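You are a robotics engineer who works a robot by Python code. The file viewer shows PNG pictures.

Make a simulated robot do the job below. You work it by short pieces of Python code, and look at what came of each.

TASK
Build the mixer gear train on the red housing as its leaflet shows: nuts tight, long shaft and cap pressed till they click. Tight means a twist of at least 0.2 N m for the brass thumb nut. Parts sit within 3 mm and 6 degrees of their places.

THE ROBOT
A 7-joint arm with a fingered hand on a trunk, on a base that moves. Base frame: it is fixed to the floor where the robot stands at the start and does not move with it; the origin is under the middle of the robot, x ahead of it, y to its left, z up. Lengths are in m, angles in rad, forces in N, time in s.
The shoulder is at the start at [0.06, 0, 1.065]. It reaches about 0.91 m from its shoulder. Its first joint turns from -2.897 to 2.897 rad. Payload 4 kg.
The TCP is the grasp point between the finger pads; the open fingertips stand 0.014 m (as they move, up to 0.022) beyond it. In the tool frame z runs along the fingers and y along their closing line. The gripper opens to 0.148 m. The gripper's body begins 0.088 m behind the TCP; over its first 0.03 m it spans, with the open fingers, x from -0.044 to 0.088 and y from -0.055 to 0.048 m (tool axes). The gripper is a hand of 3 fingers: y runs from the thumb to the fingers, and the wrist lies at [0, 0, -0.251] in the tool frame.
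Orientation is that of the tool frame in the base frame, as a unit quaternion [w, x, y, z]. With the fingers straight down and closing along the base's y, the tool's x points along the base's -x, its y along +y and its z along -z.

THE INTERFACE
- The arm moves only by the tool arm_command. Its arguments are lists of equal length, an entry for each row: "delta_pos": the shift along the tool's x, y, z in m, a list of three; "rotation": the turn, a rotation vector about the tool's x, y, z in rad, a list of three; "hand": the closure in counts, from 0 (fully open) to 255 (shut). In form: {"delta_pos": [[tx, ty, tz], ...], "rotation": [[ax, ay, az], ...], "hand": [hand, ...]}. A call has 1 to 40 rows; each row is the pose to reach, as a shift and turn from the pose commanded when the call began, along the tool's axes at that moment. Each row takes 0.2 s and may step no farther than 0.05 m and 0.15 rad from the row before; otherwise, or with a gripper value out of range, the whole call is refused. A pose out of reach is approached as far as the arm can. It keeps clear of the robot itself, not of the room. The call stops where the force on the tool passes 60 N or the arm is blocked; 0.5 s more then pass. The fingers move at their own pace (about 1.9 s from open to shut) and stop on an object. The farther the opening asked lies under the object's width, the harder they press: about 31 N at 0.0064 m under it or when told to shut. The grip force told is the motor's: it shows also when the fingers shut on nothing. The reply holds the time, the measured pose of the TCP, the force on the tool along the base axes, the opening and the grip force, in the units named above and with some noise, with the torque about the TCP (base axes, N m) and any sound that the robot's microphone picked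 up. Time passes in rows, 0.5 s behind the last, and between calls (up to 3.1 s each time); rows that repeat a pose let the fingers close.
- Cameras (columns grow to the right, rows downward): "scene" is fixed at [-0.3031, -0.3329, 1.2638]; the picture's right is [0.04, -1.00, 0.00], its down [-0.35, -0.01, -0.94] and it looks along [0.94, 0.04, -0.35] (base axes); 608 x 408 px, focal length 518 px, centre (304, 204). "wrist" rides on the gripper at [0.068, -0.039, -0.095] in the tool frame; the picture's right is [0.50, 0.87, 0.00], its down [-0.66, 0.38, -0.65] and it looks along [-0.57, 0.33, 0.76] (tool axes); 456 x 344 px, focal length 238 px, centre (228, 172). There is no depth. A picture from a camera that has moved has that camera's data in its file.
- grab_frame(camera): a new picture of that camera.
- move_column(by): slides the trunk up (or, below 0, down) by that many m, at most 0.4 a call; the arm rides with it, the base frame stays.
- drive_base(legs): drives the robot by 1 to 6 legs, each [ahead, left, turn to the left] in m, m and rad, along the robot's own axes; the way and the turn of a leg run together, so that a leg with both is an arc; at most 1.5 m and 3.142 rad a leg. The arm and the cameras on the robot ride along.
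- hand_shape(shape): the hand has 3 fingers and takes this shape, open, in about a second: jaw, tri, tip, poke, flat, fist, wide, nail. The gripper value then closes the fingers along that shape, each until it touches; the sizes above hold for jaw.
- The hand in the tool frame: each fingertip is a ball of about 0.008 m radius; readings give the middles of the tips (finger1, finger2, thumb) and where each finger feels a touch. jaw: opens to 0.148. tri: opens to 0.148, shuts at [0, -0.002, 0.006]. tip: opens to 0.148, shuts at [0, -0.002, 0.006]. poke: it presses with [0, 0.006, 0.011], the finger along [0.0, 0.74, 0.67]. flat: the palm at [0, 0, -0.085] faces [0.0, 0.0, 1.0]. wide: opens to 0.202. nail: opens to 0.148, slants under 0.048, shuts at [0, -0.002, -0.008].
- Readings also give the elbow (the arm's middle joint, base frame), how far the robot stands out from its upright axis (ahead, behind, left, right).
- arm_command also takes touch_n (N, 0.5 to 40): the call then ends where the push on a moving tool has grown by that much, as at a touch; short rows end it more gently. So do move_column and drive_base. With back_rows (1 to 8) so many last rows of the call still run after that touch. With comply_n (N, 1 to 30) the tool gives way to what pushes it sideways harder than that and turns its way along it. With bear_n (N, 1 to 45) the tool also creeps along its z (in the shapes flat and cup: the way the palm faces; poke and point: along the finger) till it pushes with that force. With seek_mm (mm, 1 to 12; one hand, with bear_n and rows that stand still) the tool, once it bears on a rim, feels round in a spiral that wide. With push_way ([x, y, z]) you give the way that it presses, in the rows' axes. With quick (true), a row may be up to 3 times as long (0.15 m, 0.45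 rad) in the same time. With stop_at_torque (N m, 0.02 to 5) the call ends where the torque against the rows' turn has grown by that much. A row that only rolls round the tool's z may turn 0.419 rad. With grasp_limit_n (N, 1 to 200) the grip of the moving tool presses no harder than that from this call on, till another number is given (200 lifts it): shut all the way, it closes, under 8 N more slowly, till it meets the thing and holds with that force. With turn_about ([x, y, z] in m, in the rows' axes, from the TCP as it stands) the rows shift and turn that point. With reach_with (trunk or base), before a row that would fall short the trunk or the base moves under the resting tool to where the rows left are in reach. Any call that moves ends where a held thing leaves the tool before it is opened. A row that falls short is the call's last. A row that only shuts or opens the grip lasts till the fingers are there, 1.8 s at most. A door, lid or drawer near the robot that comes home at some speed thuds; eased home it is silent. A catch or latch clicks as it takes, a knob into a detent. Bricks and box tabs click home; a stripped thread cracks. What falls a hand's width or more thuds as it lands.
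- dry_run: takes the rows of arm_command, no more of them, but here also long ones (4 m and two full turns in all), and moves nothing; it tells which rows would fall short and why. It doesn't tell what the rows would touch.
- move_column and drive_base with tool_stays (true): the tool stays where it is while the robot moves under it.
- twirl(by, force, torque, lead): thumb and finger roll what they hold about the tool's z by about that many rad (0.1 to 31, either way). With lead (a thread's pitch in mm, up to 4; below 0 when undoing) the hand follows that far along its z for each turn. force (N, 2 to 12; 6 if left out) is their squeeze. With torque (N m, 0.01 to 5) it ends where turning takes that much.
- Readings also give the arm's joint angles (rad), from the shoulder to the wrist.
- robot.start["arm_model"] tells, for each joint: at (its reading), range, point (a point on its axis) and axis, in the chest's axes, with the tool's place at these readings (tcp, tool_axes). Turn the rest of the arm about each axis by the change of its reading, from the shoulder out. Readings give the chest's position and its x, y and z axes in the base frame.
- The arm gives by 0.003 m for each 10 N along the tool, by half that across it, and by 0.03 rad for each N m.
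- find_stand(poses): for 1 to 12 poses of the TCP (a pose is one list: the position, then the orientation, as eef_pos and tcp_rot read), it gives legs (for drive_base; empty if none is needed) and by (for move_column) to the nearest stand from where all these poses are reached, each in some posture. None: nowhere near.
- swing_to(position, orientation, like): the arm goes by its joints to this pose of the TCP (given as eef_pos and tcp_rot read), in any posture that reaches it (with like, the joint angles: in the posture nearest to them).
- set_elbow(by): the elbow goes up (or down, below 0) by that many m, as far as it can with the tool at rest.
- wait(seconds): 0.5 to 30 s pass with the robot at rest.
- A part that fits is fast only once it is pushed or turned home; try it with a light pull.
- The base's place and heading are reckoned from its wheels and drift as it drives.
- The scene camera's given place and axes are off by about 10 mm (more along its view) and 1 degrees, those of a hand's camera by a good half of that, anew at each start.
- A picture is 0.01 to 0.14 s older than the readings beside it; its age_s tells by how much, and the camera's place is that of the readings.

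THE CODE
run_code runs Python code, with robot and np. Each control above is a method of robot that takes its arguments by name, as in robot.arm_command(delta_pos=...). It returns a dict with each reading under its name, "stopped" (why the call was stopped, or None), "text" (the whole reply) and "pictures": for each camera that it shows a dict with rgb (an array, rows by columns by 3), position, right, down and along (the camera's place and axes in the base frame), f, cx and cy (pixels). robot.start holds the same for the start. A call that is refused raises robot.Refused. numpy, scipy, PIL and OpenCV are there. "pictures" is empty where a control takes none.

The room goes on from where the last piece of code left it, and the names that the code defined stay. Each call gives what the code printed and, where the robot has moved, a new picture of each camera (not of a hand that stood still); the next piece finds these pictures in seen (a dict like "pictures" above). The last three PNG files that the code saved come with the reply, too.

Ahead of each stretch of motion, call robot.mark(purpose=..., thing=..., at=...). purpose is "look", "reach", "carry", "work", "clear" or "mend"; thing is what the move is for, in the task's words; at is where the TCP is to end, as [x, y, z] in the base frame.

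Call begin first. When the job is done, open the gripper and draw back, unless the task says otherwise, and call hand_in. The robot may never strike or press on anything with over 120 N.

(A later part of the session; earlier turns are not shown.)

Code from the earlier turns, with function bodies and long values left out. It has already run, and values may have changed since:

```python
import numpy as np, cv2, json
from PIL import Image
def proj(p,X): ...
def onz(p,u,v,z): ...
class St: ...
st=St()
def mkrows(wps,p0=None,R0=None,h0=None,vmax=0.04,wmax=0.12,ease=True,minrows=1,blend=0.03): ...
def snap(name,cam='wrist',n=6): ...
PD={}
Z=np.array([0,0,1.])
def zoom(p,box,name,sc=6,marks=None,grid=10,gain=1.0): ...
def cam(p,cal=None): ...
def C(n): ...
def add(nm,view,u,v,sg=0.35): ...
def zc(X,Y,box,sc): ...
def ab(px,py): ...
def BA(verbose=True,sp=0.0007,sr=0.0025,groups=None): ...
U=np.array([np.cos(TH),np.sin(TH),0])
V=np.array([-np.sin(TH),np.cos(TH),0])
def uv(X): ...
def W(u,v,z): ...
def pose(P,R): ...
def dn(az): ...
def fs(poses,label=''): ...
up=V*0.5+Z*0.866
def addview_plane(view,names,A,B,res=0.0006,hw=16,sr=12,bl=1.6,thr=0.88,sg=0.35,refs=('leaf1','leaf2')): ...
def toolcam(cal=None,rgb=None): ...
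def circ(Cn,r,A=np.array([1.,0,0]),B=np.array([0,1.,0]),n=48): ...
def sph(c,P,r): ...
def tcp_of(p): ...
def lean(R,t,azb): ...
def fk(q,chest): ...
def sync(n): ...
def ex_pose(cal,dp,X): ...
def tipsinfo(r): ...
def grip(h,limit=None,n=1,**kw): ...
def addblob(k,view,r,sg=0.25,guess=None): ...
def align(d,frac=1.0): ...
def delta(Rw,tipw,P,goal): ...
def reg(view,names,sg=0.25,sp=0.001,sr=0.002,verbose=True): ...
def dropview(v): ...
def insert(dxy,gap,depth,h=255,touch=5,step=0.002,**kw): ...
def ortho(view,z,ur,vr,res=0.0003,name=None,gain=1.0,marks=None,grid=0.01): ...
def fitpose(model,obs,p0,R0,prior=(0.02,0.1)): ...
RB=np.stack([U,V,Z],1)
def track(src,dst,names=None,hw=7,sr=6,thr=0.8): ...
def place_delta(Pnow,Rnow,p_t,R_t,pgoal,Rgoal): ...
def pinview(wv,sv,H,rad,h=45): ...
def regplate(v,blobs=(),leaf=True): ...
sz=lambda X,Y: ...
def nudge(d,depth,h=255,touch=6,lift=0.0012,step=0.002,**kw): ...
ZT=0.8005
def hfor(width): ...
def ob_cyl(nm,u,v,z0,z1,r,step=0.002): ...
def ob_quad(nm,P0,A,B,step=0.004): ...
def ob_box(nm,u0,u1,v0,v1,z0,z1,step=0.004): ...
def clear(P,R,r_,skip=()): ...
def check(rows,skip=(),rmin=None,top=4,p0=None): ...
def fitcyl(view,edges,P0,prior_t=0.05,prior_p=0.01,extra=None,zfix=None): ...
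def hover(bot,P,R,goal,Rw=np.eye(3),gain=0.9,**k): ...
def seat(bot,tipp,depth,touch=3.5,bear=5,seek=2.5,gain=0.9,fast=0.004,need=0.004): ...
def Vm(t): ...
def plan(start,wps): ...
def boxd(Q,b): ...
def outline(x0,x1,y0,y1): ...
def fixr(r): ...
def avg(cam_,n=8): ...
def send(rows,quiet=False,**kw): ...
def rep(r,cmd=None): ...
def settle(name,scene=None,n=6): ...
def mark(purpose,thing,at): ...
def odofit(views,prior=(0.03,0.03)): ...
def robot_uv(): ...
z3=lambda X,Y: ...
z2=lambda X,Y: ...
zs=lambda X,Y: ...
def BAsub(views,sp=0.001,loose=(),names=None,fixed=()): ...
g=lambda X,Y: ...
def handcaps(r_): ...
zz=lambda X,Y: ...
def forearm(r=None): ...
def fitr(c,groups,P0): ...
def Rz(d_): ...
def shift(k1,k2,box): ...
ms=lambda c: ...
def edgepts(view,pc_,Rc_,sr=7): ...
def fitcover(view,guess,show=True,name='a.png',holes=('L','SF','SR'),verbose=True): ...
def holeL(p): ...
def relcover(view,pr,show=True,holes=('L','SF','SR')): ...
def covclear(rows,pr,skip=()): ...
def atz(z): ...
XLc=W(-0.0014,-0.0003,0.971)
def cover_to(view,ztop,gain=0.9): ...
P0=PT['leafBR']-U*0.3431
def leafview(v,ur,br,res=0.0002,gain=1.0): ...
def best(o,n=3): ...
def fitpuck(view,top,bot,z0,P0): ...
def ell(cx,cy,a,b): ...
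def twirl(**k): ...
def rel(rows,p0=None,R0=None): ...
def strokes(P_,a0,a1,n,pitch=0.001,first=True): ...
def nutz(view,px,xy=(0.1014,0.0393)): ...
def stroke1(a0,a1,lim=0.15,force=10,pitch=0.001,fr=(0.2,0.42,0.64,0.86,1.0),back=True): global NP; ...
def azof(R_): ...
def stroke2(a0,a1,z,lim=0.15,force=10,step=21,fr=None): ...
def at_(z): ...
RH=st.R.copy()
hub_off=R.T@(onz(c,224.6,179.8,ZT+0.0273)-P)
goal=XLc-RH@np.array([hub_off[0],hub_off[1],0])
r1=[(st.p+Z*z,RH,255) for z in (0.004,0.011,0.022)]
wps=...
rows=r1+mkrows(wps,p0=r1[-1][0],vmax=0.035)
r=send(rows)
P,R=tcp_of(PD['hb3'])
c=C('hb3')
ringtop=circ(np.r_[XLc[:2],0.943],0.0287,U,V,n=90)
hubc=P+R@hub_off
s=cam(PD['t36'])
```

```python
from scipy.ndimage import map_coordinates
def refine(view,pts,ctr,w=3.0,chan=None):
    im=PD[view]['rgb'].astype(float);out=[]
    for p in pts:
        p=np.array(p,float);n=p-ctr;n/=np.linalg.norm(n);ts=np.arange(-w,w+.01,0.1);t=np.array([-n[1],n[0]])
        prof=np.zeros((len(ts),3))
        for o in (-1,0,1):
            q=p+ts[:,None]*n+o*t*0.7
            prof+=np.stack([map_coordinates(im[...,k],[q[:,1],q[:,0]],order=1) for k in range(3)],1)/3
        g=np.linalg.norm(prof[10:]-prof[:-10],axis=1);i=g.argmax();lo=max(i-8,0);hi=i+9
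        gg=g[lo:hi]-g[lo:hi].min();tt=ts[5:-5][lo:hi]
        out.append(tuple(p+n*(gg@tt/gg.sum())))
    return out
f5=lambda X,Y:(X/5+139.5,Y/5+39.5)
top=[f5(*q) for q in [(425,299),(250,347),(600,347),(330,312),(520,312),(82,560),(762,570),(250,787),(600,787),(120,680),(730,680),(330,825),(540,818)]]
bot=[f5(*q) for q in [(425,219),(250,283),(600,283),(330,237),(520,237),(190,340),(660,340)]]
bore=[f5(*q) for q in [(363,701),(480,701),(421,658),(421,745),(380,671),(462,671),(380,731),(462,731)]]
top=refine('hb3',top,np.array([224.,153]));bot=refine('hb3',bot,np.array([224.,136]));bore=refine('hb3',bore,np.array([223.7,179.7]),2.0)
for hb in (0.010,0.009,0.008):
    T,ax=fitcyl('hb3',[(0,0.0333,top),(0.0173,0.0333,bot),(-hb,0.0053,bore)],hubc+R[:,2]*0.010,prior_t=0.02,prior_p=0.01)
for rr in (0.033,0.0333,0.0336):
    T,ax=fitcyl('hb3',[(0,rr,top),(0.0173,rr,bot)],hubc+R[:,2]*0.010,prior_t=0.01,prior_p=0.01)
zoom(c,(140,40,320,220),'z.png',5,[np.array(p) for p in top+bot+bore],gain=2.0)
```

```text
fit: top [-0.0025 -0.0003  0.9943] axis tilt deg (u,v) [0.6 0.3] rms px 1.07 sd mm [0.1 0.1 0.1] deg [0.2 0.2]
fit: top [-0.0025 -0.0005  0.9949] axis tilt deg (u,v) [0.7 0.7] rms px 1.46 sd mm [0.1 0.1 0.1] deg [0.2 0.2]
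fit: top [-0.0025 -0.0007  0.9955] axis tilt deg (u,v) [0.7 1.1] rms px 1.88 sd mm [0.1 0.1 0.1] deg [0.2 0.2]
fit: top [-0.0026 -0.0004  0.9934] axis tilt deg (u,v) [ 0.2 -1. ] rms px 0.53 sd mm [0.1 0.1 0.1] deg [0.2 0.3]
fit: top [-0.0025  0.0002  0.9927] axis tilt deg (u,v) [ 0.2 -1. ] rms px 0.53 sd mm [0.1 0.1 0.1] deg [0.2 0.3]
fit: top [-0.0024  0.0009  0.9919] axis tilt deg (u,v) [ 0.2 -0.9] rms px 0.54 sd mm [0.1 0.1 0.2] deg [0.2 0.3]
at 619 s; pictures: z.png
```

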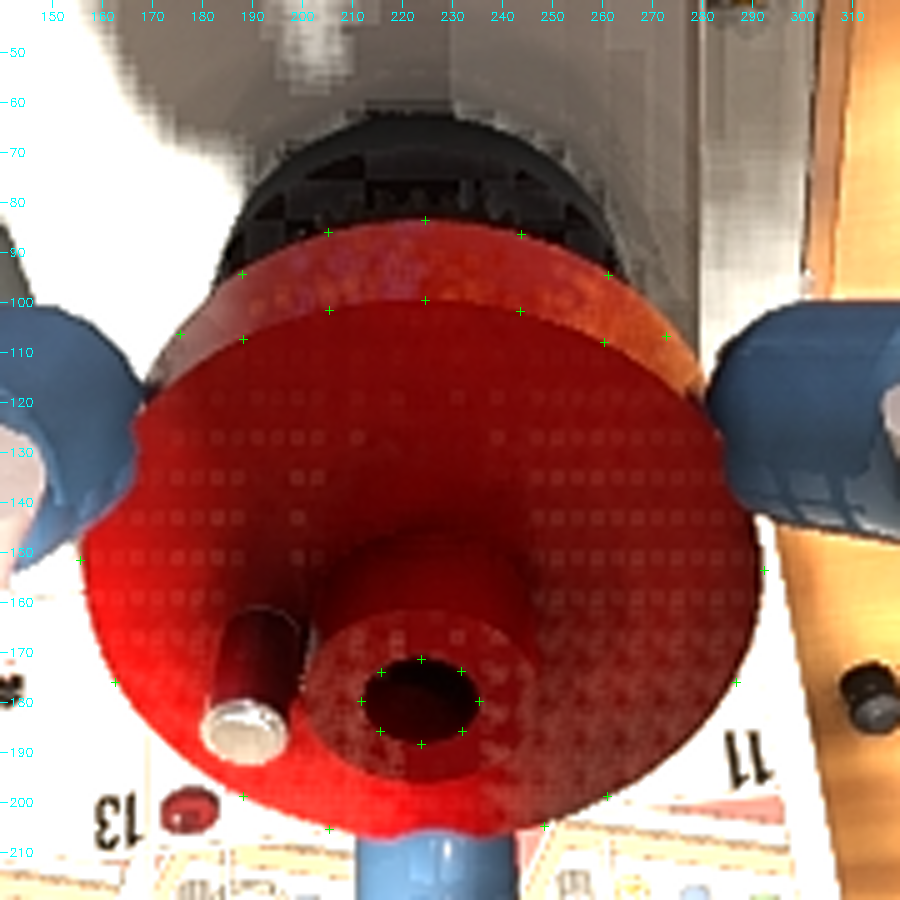

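```python
hubT=W(-0.0025,0.0002,0.9927); st.part_t=R.T@(hubT-P); print(st.part_t)
d=(XLc-hubT)*[1,1,0]*0.9
q=st.p+d
xs=np.r_[0.0015,np.arange(0.0035,0.0221,0.002),np.arange(0.025,0.040,0.004),0.040,0.042,0.044,0.046,0.048,0.050]
z0=st.last['eef_pos'][2]
mark('carry','red hub',q-Z*0.046)
r=send([(q-Z*x,st.R,st.hand) for x in xs],touch_n=4); tipsinfo(r); print('down',z0-r['eef_pos'][2]); print(r['text'][:300])
snap('hb4',n=6); PD['t37']=avg('scene',10)
zoom(C('hb4'),(140,40,320,220),'z.png',5,gain=2.0)
zoom(cam(PD['t37']),(270,165,350,245),'z3.png',11,gain=1.5)
```

```text
[-0.0002 -0.0012  0.0014]
stopped: stopped in row 12: the force on the tool changed by as much as was asked; the commanded po | t 621.6 uvz [-0.0035 -0.002   0.9774] F [-0.1 -0.  -0.5] T [-0.02, 0.02, 0.03] w 0.0624 gf 14.4 cmd-meas [  2.2   1.3 -31.9]
   > touch: [[0.0291, 0.0149, 0.0049], [-0.0287, 0.0151, 0.0056], [-0.0002, -0.0355, 0.0057]]
   tips [[0.0328, 0.0183, 0.0046], [-0.0333, 0.0179, 0.0049], [-0.0004, -0.0396, 0.0068]] mean mm [-0.3 -1.1  5.4]
down 0.017100000000000004
t: 621.6
eef_pos: [0.4974, -0.3015, 0.9774]
tcp_rot: [-0.001, -0.275, 0.962, -0.001]
ft_force: [-0.1, 0.0, -0.5]
torque: [-0.02, 0.02, 0.03]
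gripper_width: 0.0624
gripper_force: 14.4
shape: tip
fingertips: [[0.0328, 0.0183, 0.0046], [-0.0333, 0.0179, 0.0049], [-0.0004, -0.0396, 0.0068]]
touch: [[0.0
at 622 s; pictures: scene, wrist, z.png, z3.png
```

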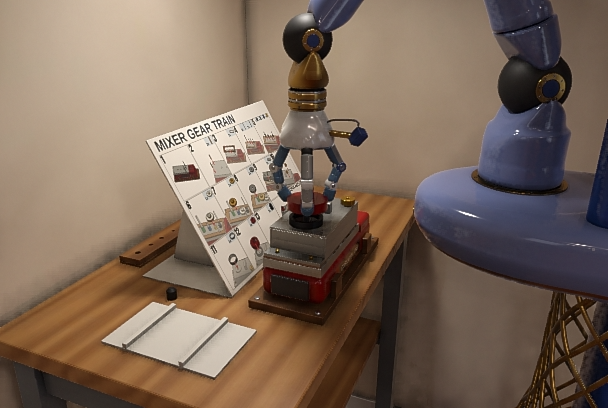

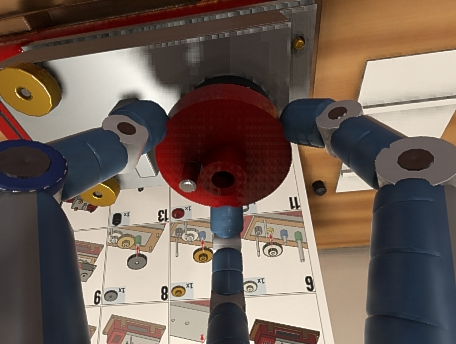

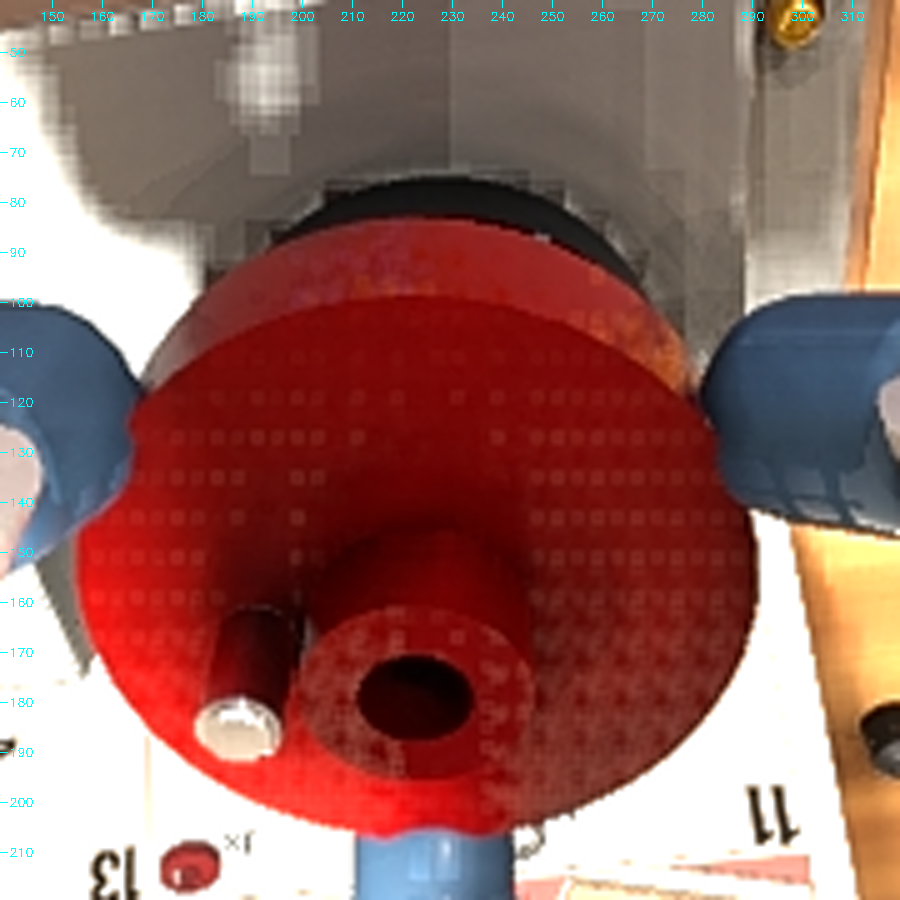

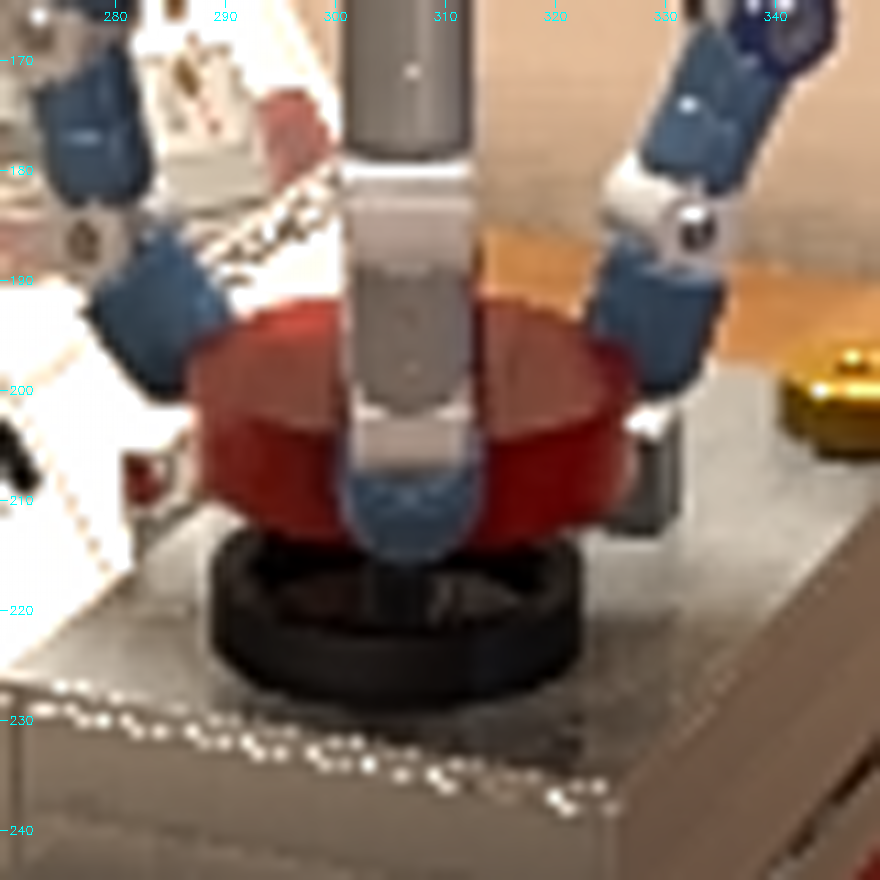

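```python
try: regplate('hb4')
except Exception as e: print('ERR',e)
P,R=tcp_of(PD['hb4']); print('tcp',uv(P),'eef',uv(PD['hb4']['eef']),'tilt',np.degrees(RB.T@R[:,2])[:2].round(2))
c=C('hb4')
top4=refine('hb4',[np.array(p)+[-1,-0.7] for p in top],np.array([223.,152]));bot4=refine('hb4',[np.array(p)+[-1,-0.5] for p in bot],np.array([223.,136]));bore4=refine('hb4',[np.array(p)+[-1.2,-0.8] for p in bore],np.array([222.5,179]),2.0)
for rr in (0.033,0.0333,0.0336):
    T,ax=fitcyl('hb4',[(0,rr,top4),(0.0173,rr,bot4)],P,prior_t=0.01,prior_p=0.01)
T,ax=fitcyl('hb4',[(0,0.0333,top4),(0.0173,0.0333,bot4),(-0.0115,0.0053,bore4)],P,prior_t=0.02,prior_p=0.01)
ringbot=circ(np.r_[XLc[:2],0.931],0.0287,U,V,n=90)
zoom(c,(140,40,320,220),'z.png',5,[np.array(p) for p in top4+bot4+bore4]+[proj(c,ringbot)],gain=2.0)
# scene: edges of hub, ring, shaft
for nm,rowsy in [('t36',(191,198)),('t37',(201,207))]:
    im=PD[nm]['rgb'].astype(float)
    a=im[rowsy[0]:rowsy[1],280:333].mean(0); print(nm); print(np.c_[np.arange(280,333),a].round(0)[[*range(2,10),*range(42,51)]].astype(int).tolist())
a=PD['t36']['rgb'].astype(float)[220:224,284:328].mean(0); print(np.c_[np.arange(284,328),a].round(0)[[*range(2,8),*range(36,43)]].astype(int).tolist())
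a=PD['t36']['rgb'].astype(float)[206:209,299:313].mean(0); print(np.c_[np.arange(299,313),a].round(0).astype(int).tolist())
```

```text
leaf pts 11
reg hb4 [1.62 0.45 0.81] [ 0.03 -0.1  -0.11] res [0.22 0.03 0.11 0.24 0.04 0.17 0.07 0.08 0.11 0.06 0.16]
tcp [-0.0015 -0.0009  0.9769] eef [-0.0035 -0.002   0.9774] tilt [ 0.04 -0.07]
fit: top [-0.0002 -0.0027  0.9768] axis tilt deg (u,v) [ 0.7 -0.9] rms px 0.17 sd mm [0.1 0.1 0.1] deg [0.2 0.3]
fit: top [-0.0001 -0.0021  0.976 ] axis tilt deg (u,v) [ 0.7 -0.8] rms px 0.17 sd mm [0.1 0.1 0.1] deg [0.2 0.3]
fit: top [ 0.     -0.0015  0.9753] axis tilt deg (u,v) [ 0.8 -0.7] rms px 0.16 sd mm [0.1 0.1 0.1] deg [0.2 0.3]
fit: top [-0.     -0.0022  0.9764] axis tilt deg (u,v) [ 1.  -0.6] rms px 0.26 sd mm [0.1 0.1 0.1] deg [0.2 0.2]
t36
[[282, 161, 150, 137], [283, 165, 153, 141], [284, 183, 167, 155], [285, 138, 114, 102], [286, 88, 55, 46], [287, 83, 44, 37], [288, 85, 44, 37], [289, 82, 39, 33], [322, 70, 16, 13], [323, 70, 18, 13], [324, 72, 23, 14], [325, 100, 58, 40], [326, 144, 108, 82], [327, 128, 95, 66], [328, 128, 95, 65], [329, 130, 95, 63], [330, 136, 98, 65]]
t37
[[282, 192, 178, 164], [283, 179, 166, 153], [284, 168, 156, 144], [285, 158, 145, 133], [286, 152, 133, 121], [287, 131, 103, 91], [288, 93, 55, 45], [289, 79, 36, 28], [322, 71, 21, 17], [323, 69, 19, 15], [324, 65, 16, 13], [325, 66, 21, 16], [326, 74, 38, 32], [327, 110, 87, 81], [328, 114, 104, 99], [329, 116, 111, 105], [330, 98, 93, 87]]
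[[286, 95, 86, 74], [287, 93, 84, 73], [288, 104, 97, 87], [289, 35, 30, 23], [290, 14, 10, 6], [291, 14, 11, 9], [320, 14, 12, 11], [321, 10, 8, 6], [322, 21, 17, 14], [323, 75, 70, 64], [324, 76, 70, 63], [325, 77, 70, 63], [326, 78, 71, 63]]
[[299, 144, 135, 124], [300, 143, 135, 124], [301, 149, 141, 130], [302, 158, 150, 140], [303, 123, 115, 106], [304, 51, 41, 34], [305, 46, 34, 27], [306, 48, 34, 28], [307, 46, 32, 26], [308, 39, 28, 23], [309, 44, 36, 32], [310, 45, 39, 35], [311, 47, 43, 39], [312, 48, 45, 41]]
at 622 s; pictures: z.png
```

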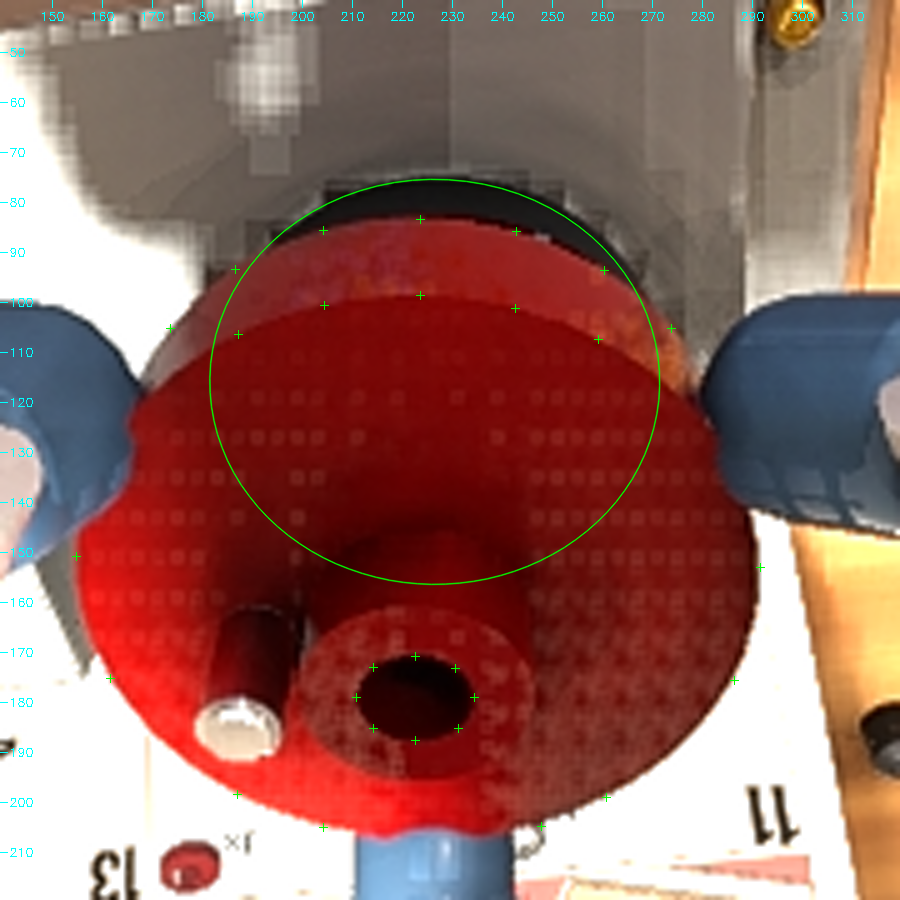

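```python
q=st.p+(-0.0012*U+0.0016*V)
xs=np.r_[-0.0005,0.0005,0.002,0.0035,0.005,0.007,0.010,0.014,0.018,0.022,0.025,0.027,0.029,0.031,0.033]
z0=st.last['eef_pos'][2]
mark('carry','red hub',q-Z*0.029)
r=send([(q-Z*x,st.R,st.hand) for x in xs],touch_n=4); tipsinfo(r); print('down',z0-r['eef_pos'][2]); print(r['stopped'])
snap('hb5',n=6); PD['t38']=avg('scene',10)
zoom(C('hb5'),(140,40,320,220),'z.png',5,gain=2.0)
zoom(cam(PD['t38']),(270,165,350,245),'z3.png',11,gain=1.5)
```

```text
stopped: stopped in row 5: the force on the tool changed by as much as was asked; the commanded pos | t 623.0 uvz [-0.0035 -0.0015  0.9763] F [ 0.2 -0.  -1.7] T [0.0, 0.01, -0.01] w 0.0623 gf 14.5 cmd-meas [ -1.2   1.2 -31.9]
   > touch: [[0.0292, 0.0147, 0.0049], [-0.0282, 0.0146, 0.0062], [-0.0001, -0.0349, 0.0061]]
   tips [[0.0328, 0.0183, 0.0046], [-0.0333, 0.0179, 0.0049], [-0.0004, -0.0396, 0.0068]] mean mm [-0.3 -1.1  5.4]
down 0.001100000000000101
stopped in row 5: the force on the tool changed by as much as was asked; the commanded pose now lies on the row's line, as far along as the tool got
at 623 s; pictures: scene, wrist, z.png, z3.png
```

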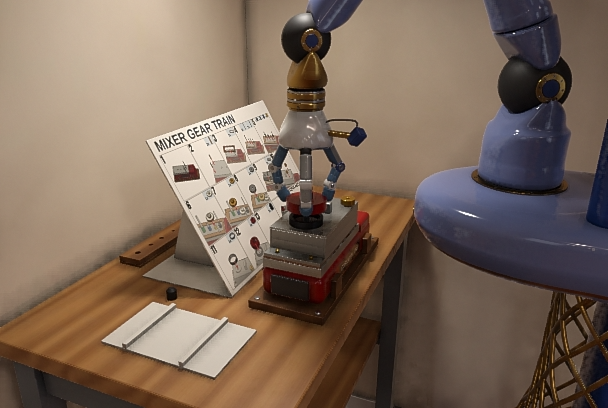

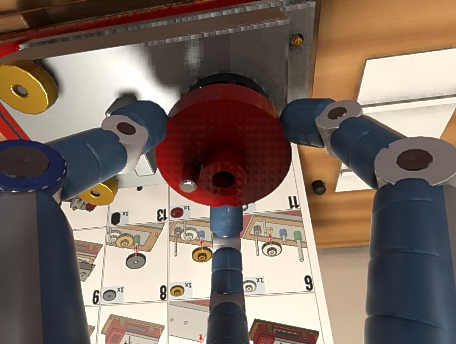

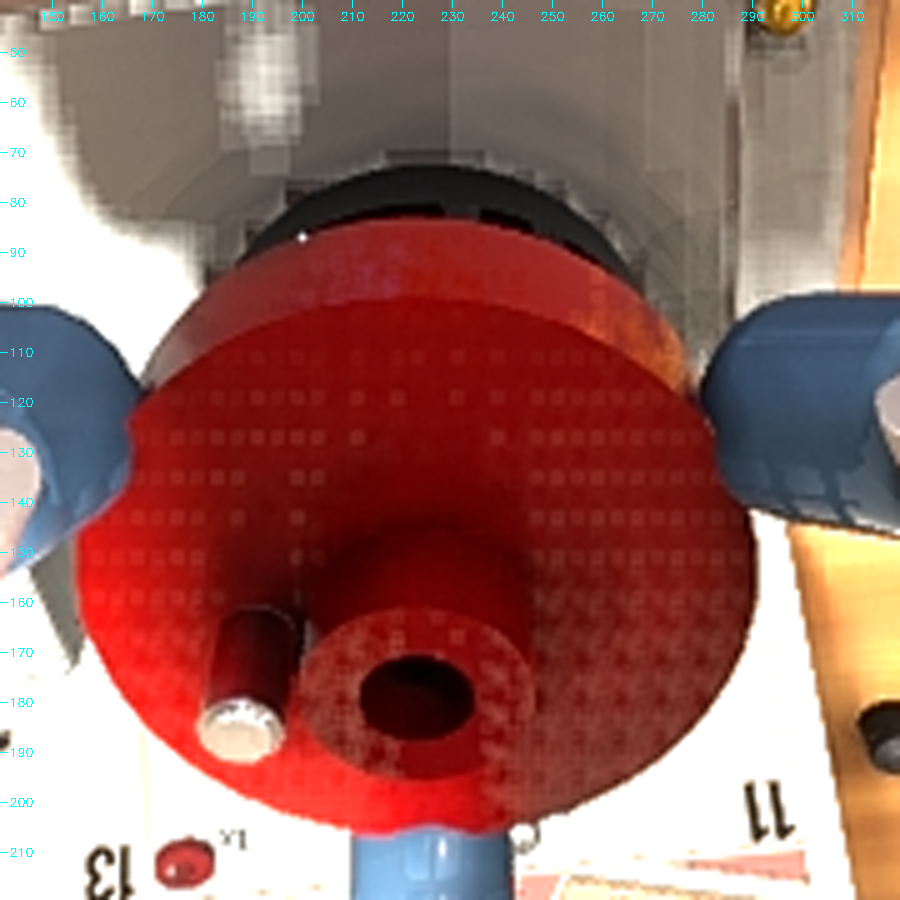

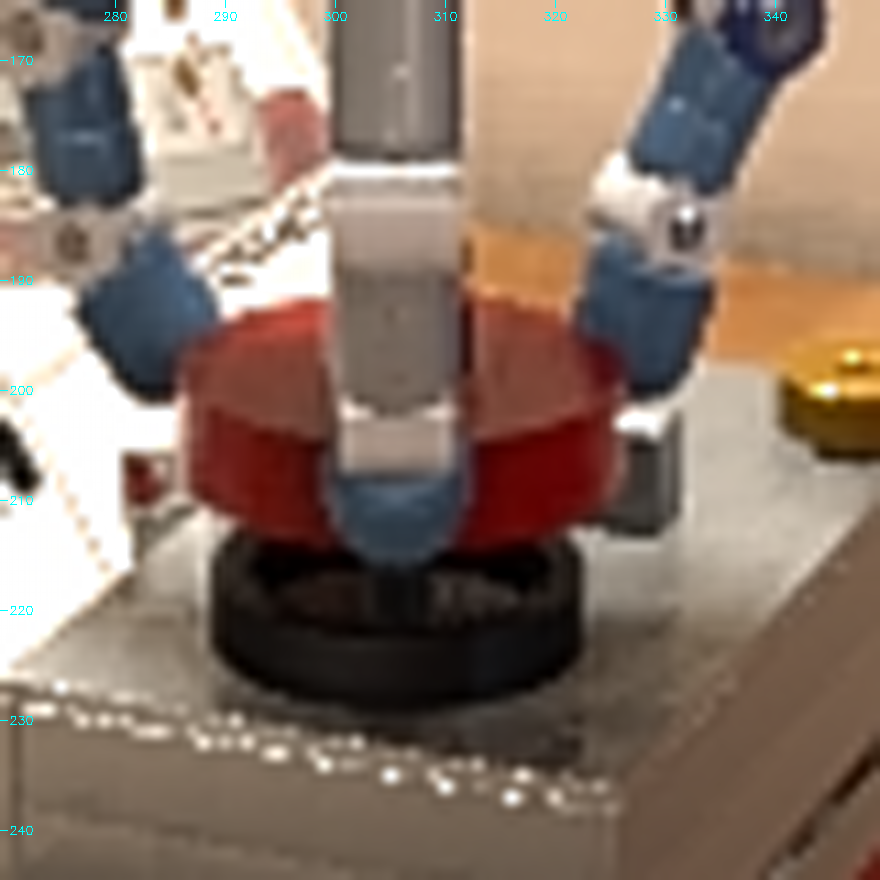

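```python
def hubfit(v,sh=(-0.8,-0.6)):
    try: regplate(v)
    except Exception as e: print('ERR',e)
    P,R=tcp_of(PD[v]); print('tcp',uv(P),'eef',uv(PD[v]['eef']),'tilt',np.degrees(RB.T@R[:,2])[:2].round(2))
    t4=refine(v,[np.array(p)+sh for p in top],np.array([223.,152]));b4=refine(v,[np.array(p)+sh for p in bot],np.array([223.,136]));o4=refine(v,[np.array(p)+sh for p in bore],np.array([222.5,179]),2.0)
    for rr in (0.033,0.0333,0.0336):
        T,ax=fitcyl(v,[(0,rr,t4),(0.0173,rr,b4)],P,prior_t=0.01,prior_p=0.01)
    T,ax=fitcyl(v,[(0,0.0333,t4),(0.0173,0.0333,b4),(-0.0115,0.0053,o4)],P,prior_t=0.02,prior_p=0.01)
    return T,ax,t4,b4,o4
T,ax,t4,b4,o4=hubfit('hb5')
c=C('hb5')
zoom(c,(200,160,250,200),'z.png',18,[proj(c,circ(XLc,0.0037,U,V,n=60)),proj(c,circ(XLc,0.005,U,V,n=60))],gain=5.0)
a=PD['t38']['rgb'].astype(float)[201:207,280:333].mean(0); print(np.c_[np.arange(280,333),a].round(0)[[*range(2,10),*range(42,51)]].astype(int).tolist())
print(st.last['text'])
```

```text
leaf pts 10
reg hb5 [ 0.88 -0.7  -0.4 ] [ 0.02 -0.05 -0.09] res [0.15 0.03 0.03 0.17 0.03 0.07 0.08 0.13 0.05 0.05]
tcp [-0.0021  0.0007  0.9769] eef [-0.0035 -0.0015  0.9763] tilt [-0.01 -0.09]
fit: top [-0.0007 -0.0011  0.9766] axis tilt deg (u,v) [ 0.5 -0.3] rms px 0.23 sd mm [0.1 0.1 0.1] deg [0.2 0.3]
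fit: top [-0.0006 -0.0005  0.9758] axis tilt deg (u,v) [ 0.5 -0.2] rms px 0.22 sd mm [0.1 0.1 0.1] deg [0.2 0.3]
fit: top [-0.0005  0.0001  0.975 ] axis tilt deg (u,v) [ 0.5 -0.1] rms px 0.22 sd mm [0.1 0.1 0.1] deg [0.2 0.3]
fit: top [-0.0007 -0.0006  0.9761] axis tilt deg (u,v) [0.5 0.1] rms px 0.28 sd mm [0.1 0.1 0.1] deg [0.2 0.2]
[[282, 177, 163, 151], [283, 170, 156, 145], [284, 167, 154, 142], [285, 174, 157, 146], [286, 142, 117, 106], [287, 91, 57, 49], [288, 81, 40, 34], [289, 71, 26, 21], [322, 72, 19, 16], [323, 73, 21, 18], [324, 71, 25, 21], [325, 75, 39, 34], [326, 108, 85, 80], [327, 111, 102, 98], [328, 107, 103, 99], [329, 117, 113, 108], [330, 102, 98, 92]]
t: 623.0
eef_pos: [0.4976, -0.3011, 0.9763]
tcp_rot: [-0.001, -0.275, 0.962, -0.001]
ft_force: [0.2, -0.1, -1.7]
torque: [0.0, 0.01, -0.01]
gripper_width: 0.0623
gripper_force: 14.5
shape: tip
fingertips: [[0.0328, 0.0183, 0.0046], [-0.0333, 0.0179, 0.0049], [-0.0004, -0.0396, 0.0068]]
touch: [[0.0292, 0.0147, 0.0049], [-0.0282, 0.0146, 0.0062], [-0.0001, -0.0349, 0.0061]]
joint angles: [-0.476, 0.363, 0.094, 2.101, -0.049, 0.681, -0.291]
elbow: [0.5588, -0.5221, 1.4584]
joints allow a turn about the tool's z of: [4.363, -3.665]
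trunk travel left (down, up): [-0.591, -0.001]
robot x, y, heading: [0.5618, -0.7304, 1.23]
stands out: [0.46, 0.343, 0.327, 0.299]
chest position: [0.5634, -0.7319, 1.1559]
chest axes: [[0.3308, 0.9437, -0.0001], [-0.9437, 0.3308, -0.0002], [-0.0001, 0.0001, 1.0]]
stopped in row 5: the force on the tool changed by as much as was asked; the commanded pose now lies on the row's line, as far along as the tool got
at 623 s; pictures: z.png
```

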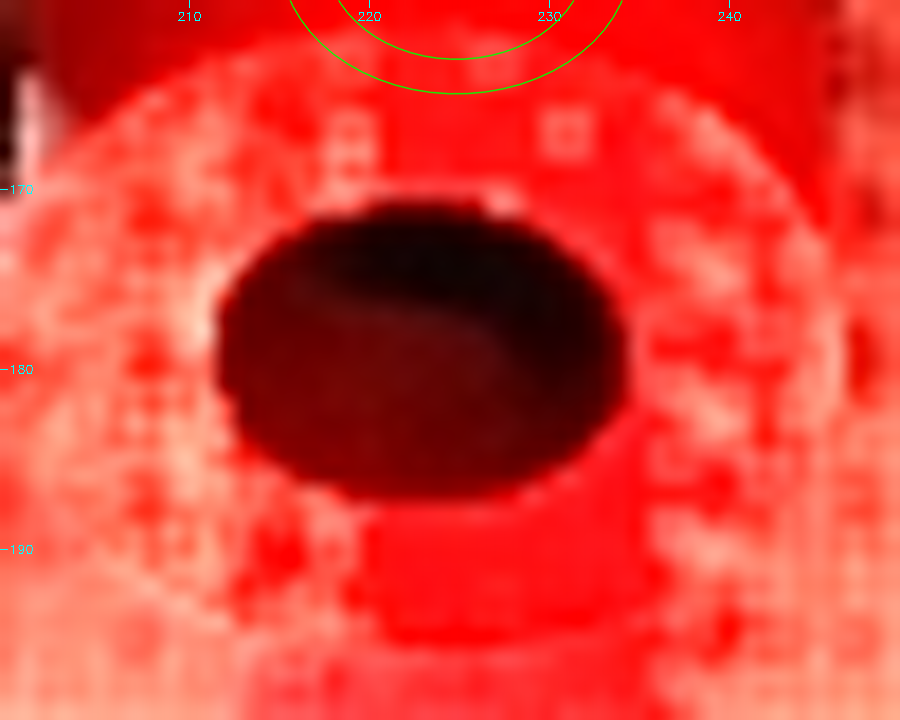

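```python
q=st.p+(-0.0008*U+0.0002*V)
xs=np.r_[0.0,0.0015,0.003,0.0045,0.006,0.009,0.013,0.017,0.021,0.024,0.026,0.028,0.030,0.032]
z0=st.last['eef_pos'][2]
mark('carry','red hub',q-Z*0.028)
r=send([(q-Z*x,st.R,st.hand) for x in xs],touch_n=5); tipsinfo(r); dz=z0-r['eef_pos'][2]; print('down',dz); print(r['stopped'])
if dz<0.002:
    r=send([(st.p,st.R,st.hand)]*3,bear_n=3.5,seek_mm=2,push_way=(st.R.T@(-Z)).tolist()); tipsinfo(r); print('down',z0-r['eef_pos'][2]); print(r['stopped'])
snap('hb6',n=6); PD['t39']=avg('scene',10)
zoom(C('hb6'),(140,40,320,220),'z.png',5,gain=2.0)
zoom(cam(PD['t39']),(270,165,350,245),'z3.png',11,gain=1.5)
```

```text
stopped: stopped in row 14: the force on the tool changed by as much as was asked; the commanded po | t 626.7 uvz [-0.0041 -0.0006  0.9501] F [-0.5 -0.6 -0.3] T [0.02, -0.04, -0.01] w 0.0623 gf 13.8 cmd-meas [-0.1 -0.7 -5.8]
   > touch: [[0.0293, 0.0135, 0.0057], [-0.0293, 0.0141, 0.005], [0.0007, -0.0355, 0.0056]]
   tips [[0.0328, 0.0183, 0.0046], [-0.0336, 0.0168, 0.0049], [-0.0004, -0.0396, 0.0068]] mean mm [-0.4 -1.5  5.4]
down 0.0262
stopped in row 14: the force on the tool changed by as much as was asked; the commanded pose now lies on the row's line, as far along as the tool got
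at 627 s; pictures: scene, wrist, z.png, z3.png
```

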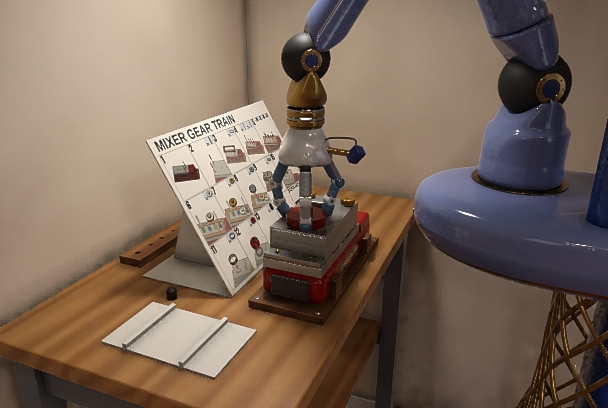

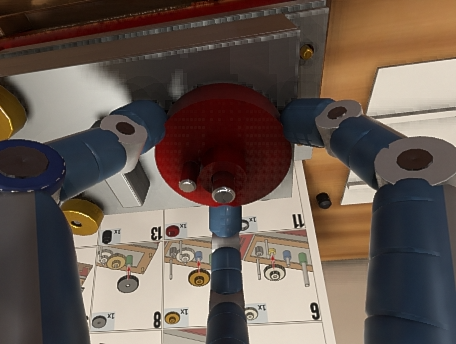

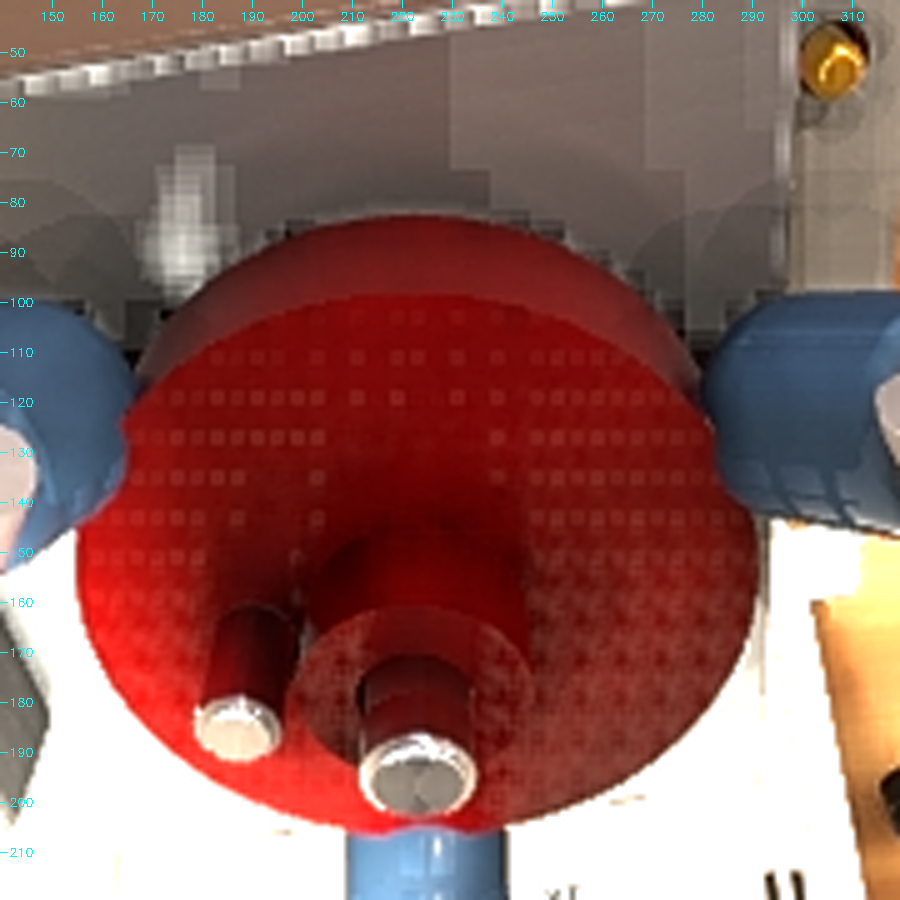

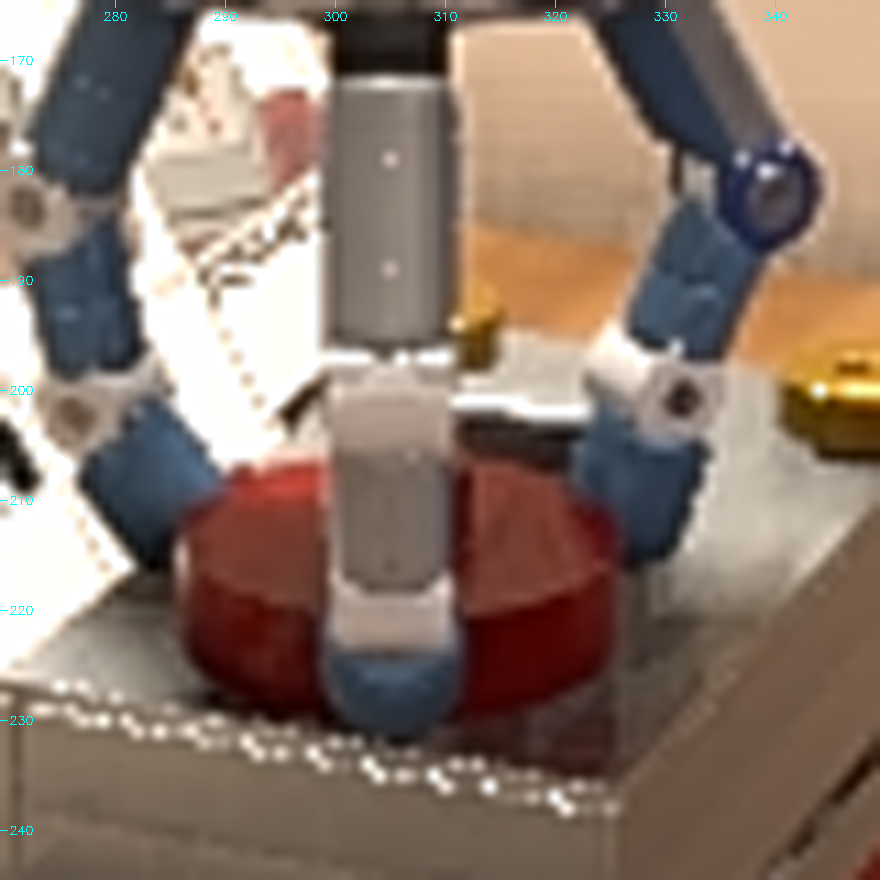

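```python
T,ax,t4,b4,o4=hubfit('hb6',(-1,-1))
c=C('hb6')
print('shaft top', uv(onz(c,223.0,195.7,0.971)), 'pin', uv(onz(c,186.9,186.0,T[2]+0.0125)))
ims=[]
for v in ['hb3','hb4','hb5','hb6']:
    cc=C(v); p=proj(cc,W(-0.1165,0.2028,0.81)).ravel(); x,y=int(p[0]),int(p[1])
    ims.append(zoom(cc,(x-16,y-16,x+16,y+16),None,12,[proj(cc,circ(W(-0.1165,0.2028,ZT),0.009,U,V,n=40)),proj(cc,W(-0.1165,0.2028,0.8176)).ravel()],gain=2.0))
Image.fromarray(np.vstack([np.hstack(ims[:2]),np.hstack(ims[2:])])).save('z.png')
zoom(cam(PD['t39']),(155,275,190,310),'z2.png',22,gain=2.0)
print([k for k in PD.keys()])
```

```text
leaf pts 8
reg hb6 [1.47 0.21 0.54] [ 0.02 -0.07 -0.06] res [0.16 0.03 0.06 0.14 0.07 0.12 0.06 0.15]
tcp [-0.0031  0.0007  0.9496] eef [-0.0041 -0.0006  0.9501] tilt [ 0.07 -0.08]
fit: top [-0.002  -0.0017  0.9501] axis tilt deg (u,v) [-0.2  0.5] rms px 0.53 sd mm [0.1 0.1 0.1] deg [0.2 0.3]
fit: top [-0.0019 -0.0011  0.9494] axis tilt deg (u,v) [-0.2  0.6] rms px 0.53 sd mm [0.1 0.1 0.1] deg [0.2 0.3]
fit: top [-0.0018 -0.0005  0.9486] axis tilt deg (u,v) [-0.2  0.6] rms px 0.53 sd mm [0.1 0.1 0.1] deg [0.2 0.3]
fit: top [-0.0017 -0.0013  0.9497] axis tilt deg (u,v) [0.8 0.6] rms px 0.63 sd mm [0.1 0.1 0.1] deg [0.2 0.2]
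shaft top [-0.0018 -0.0007  0.971 ] pin [ 0.0152 -0.0002  0.9622]
['w0', 's0', 'leaf1', 's1', 'leaf2', 'leaf3', 'rack1', 's2', 'rack2', 'rack3', 'g_d2', 'pre_dB', 's3', 'pre_dB2', 's4', 'in_dB', 's5', 'rack4', 's6', 'pre_dA', 's7', 's8', 'gk1', 's9', 'gk2', 'gk3', 's10', 'gk3b', 'gk4', 's11', 'gk5', 's12', 'rack5', 's13', 'pre_s2', 's14', 'in_s2', 's15', 'rack6', 's16', 'pre_s3', 's17', 'in_s3', 's18', 'rack7', 's19', 'pre_L', 's20', 'pre_L2', 's21', 'in_L', 's22', 'y1', 's23', 'y2', 'y3', 's24', 'y4', 'y5', 's25', 'b1', 's26', 'b2', 's27', 'b3', 'b4', 'b5', 's28', 'b6', 'n1', 's29', 'n2', 's30', 'n3', 'n4', 'g1', 's31', 'g2', 's32', 'g3', 'g4', 's33', 'fl1', 's34', 'fl2', 't1', 'fl3', 't2', 'wg1', 't3', 'wg2', 'wg3', 'wg4', 't4', 'wg5', 'wg6', 't5', 'bg1', 't6', 'bg2', 'bg3', 'bg4', 't7', 'bg5', 'bg6', 'bg7', 't8', 'bg8', 't9', 'gg1', 't10', 'gg2', 'gg3', 'gg4', 'gg5', 'gg6', 'gg7', 'gg8', 'gg9', 'gg10', 'gg11', 'gg12', 'gg13', 't11', 'gg14', 'gg15', 't12', 'gg16', 't13', 'cv1', 't14', 'cv2', 'cv3', 'cv4', 'cv5', 'cv6', 'cv7', 'cv8', 'cv9', 'cv10', 't15', 'cv11', 't16', 'cv12', 't17', 'cv13', 't18', 'n1a', 't19', 'n1b', 'n1c', 't20', 'n1d', 't21', 'n1e', 't22', 'n1f', 't23', 'n1g', 't24', 'n1h', 'n1i', 't25', 'n1j', 'n1k', 'n1l', 'n1m', 'n2a', 't26', 'n2b', 'n2c', 't27', 'n2d', 't28', 'n2e', 't29', 'n2f', 't30', 'n2g', 'n2h', 'n2i', 'n1n', 'n1o', 'rg1', 't31', 'rg2', 'rg3', 't32', 'rg4', 't33', 'rg5', 't34', 'hb1', 't35', 'hb2', 'hb3', 't36', 'hb4', 't37', 'hb5', 't38', 'hb6', 't39']
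at 627 s; pictures: z.png, z2.png
```

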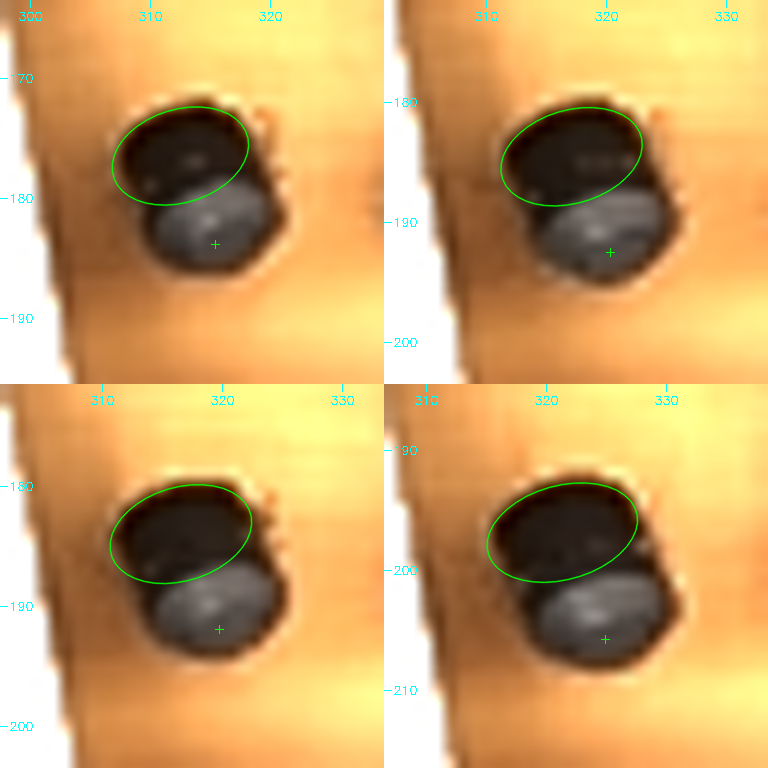

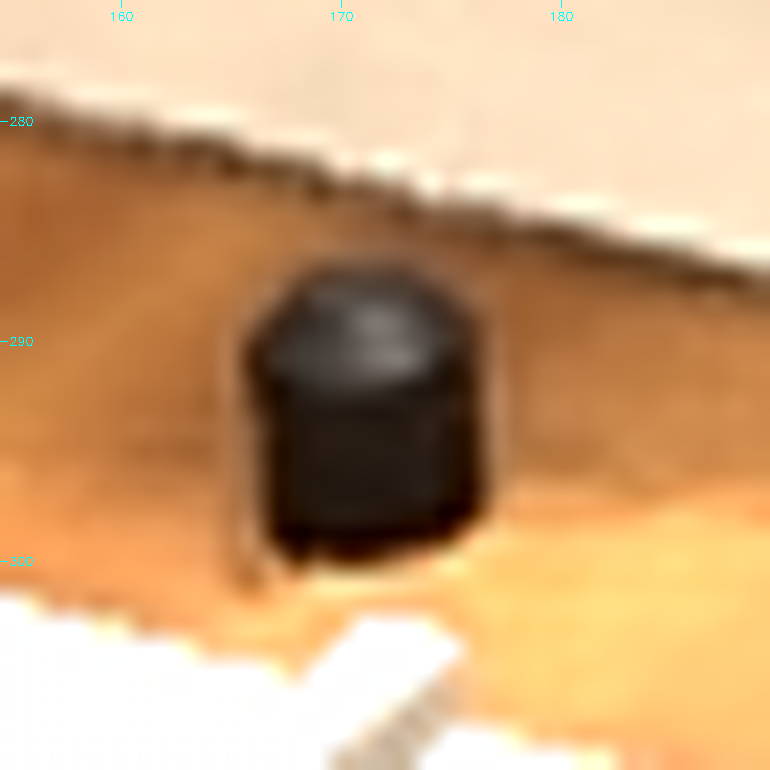

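```python
print(uv(P0) if 'P0' in globals() else None, up)
for v in ['leaf1','leaf2','leaf3']:
    im=leafview(v,(-0.08,0.35),(-0.01,0.31),res=0.0004); print(im.shape); Image.fromarray(im.astype(np.uint8)).save(v+'.png')
```

```text
[0.     0.1069 0.8062] [0.1759 0.468  0.866 ]
(800, 1075, 3)
(800, 1075, 3)
(800, 1075, 3)
at 627 s; pictures: leaf1.png, leaf2.png, leaf3.png
```

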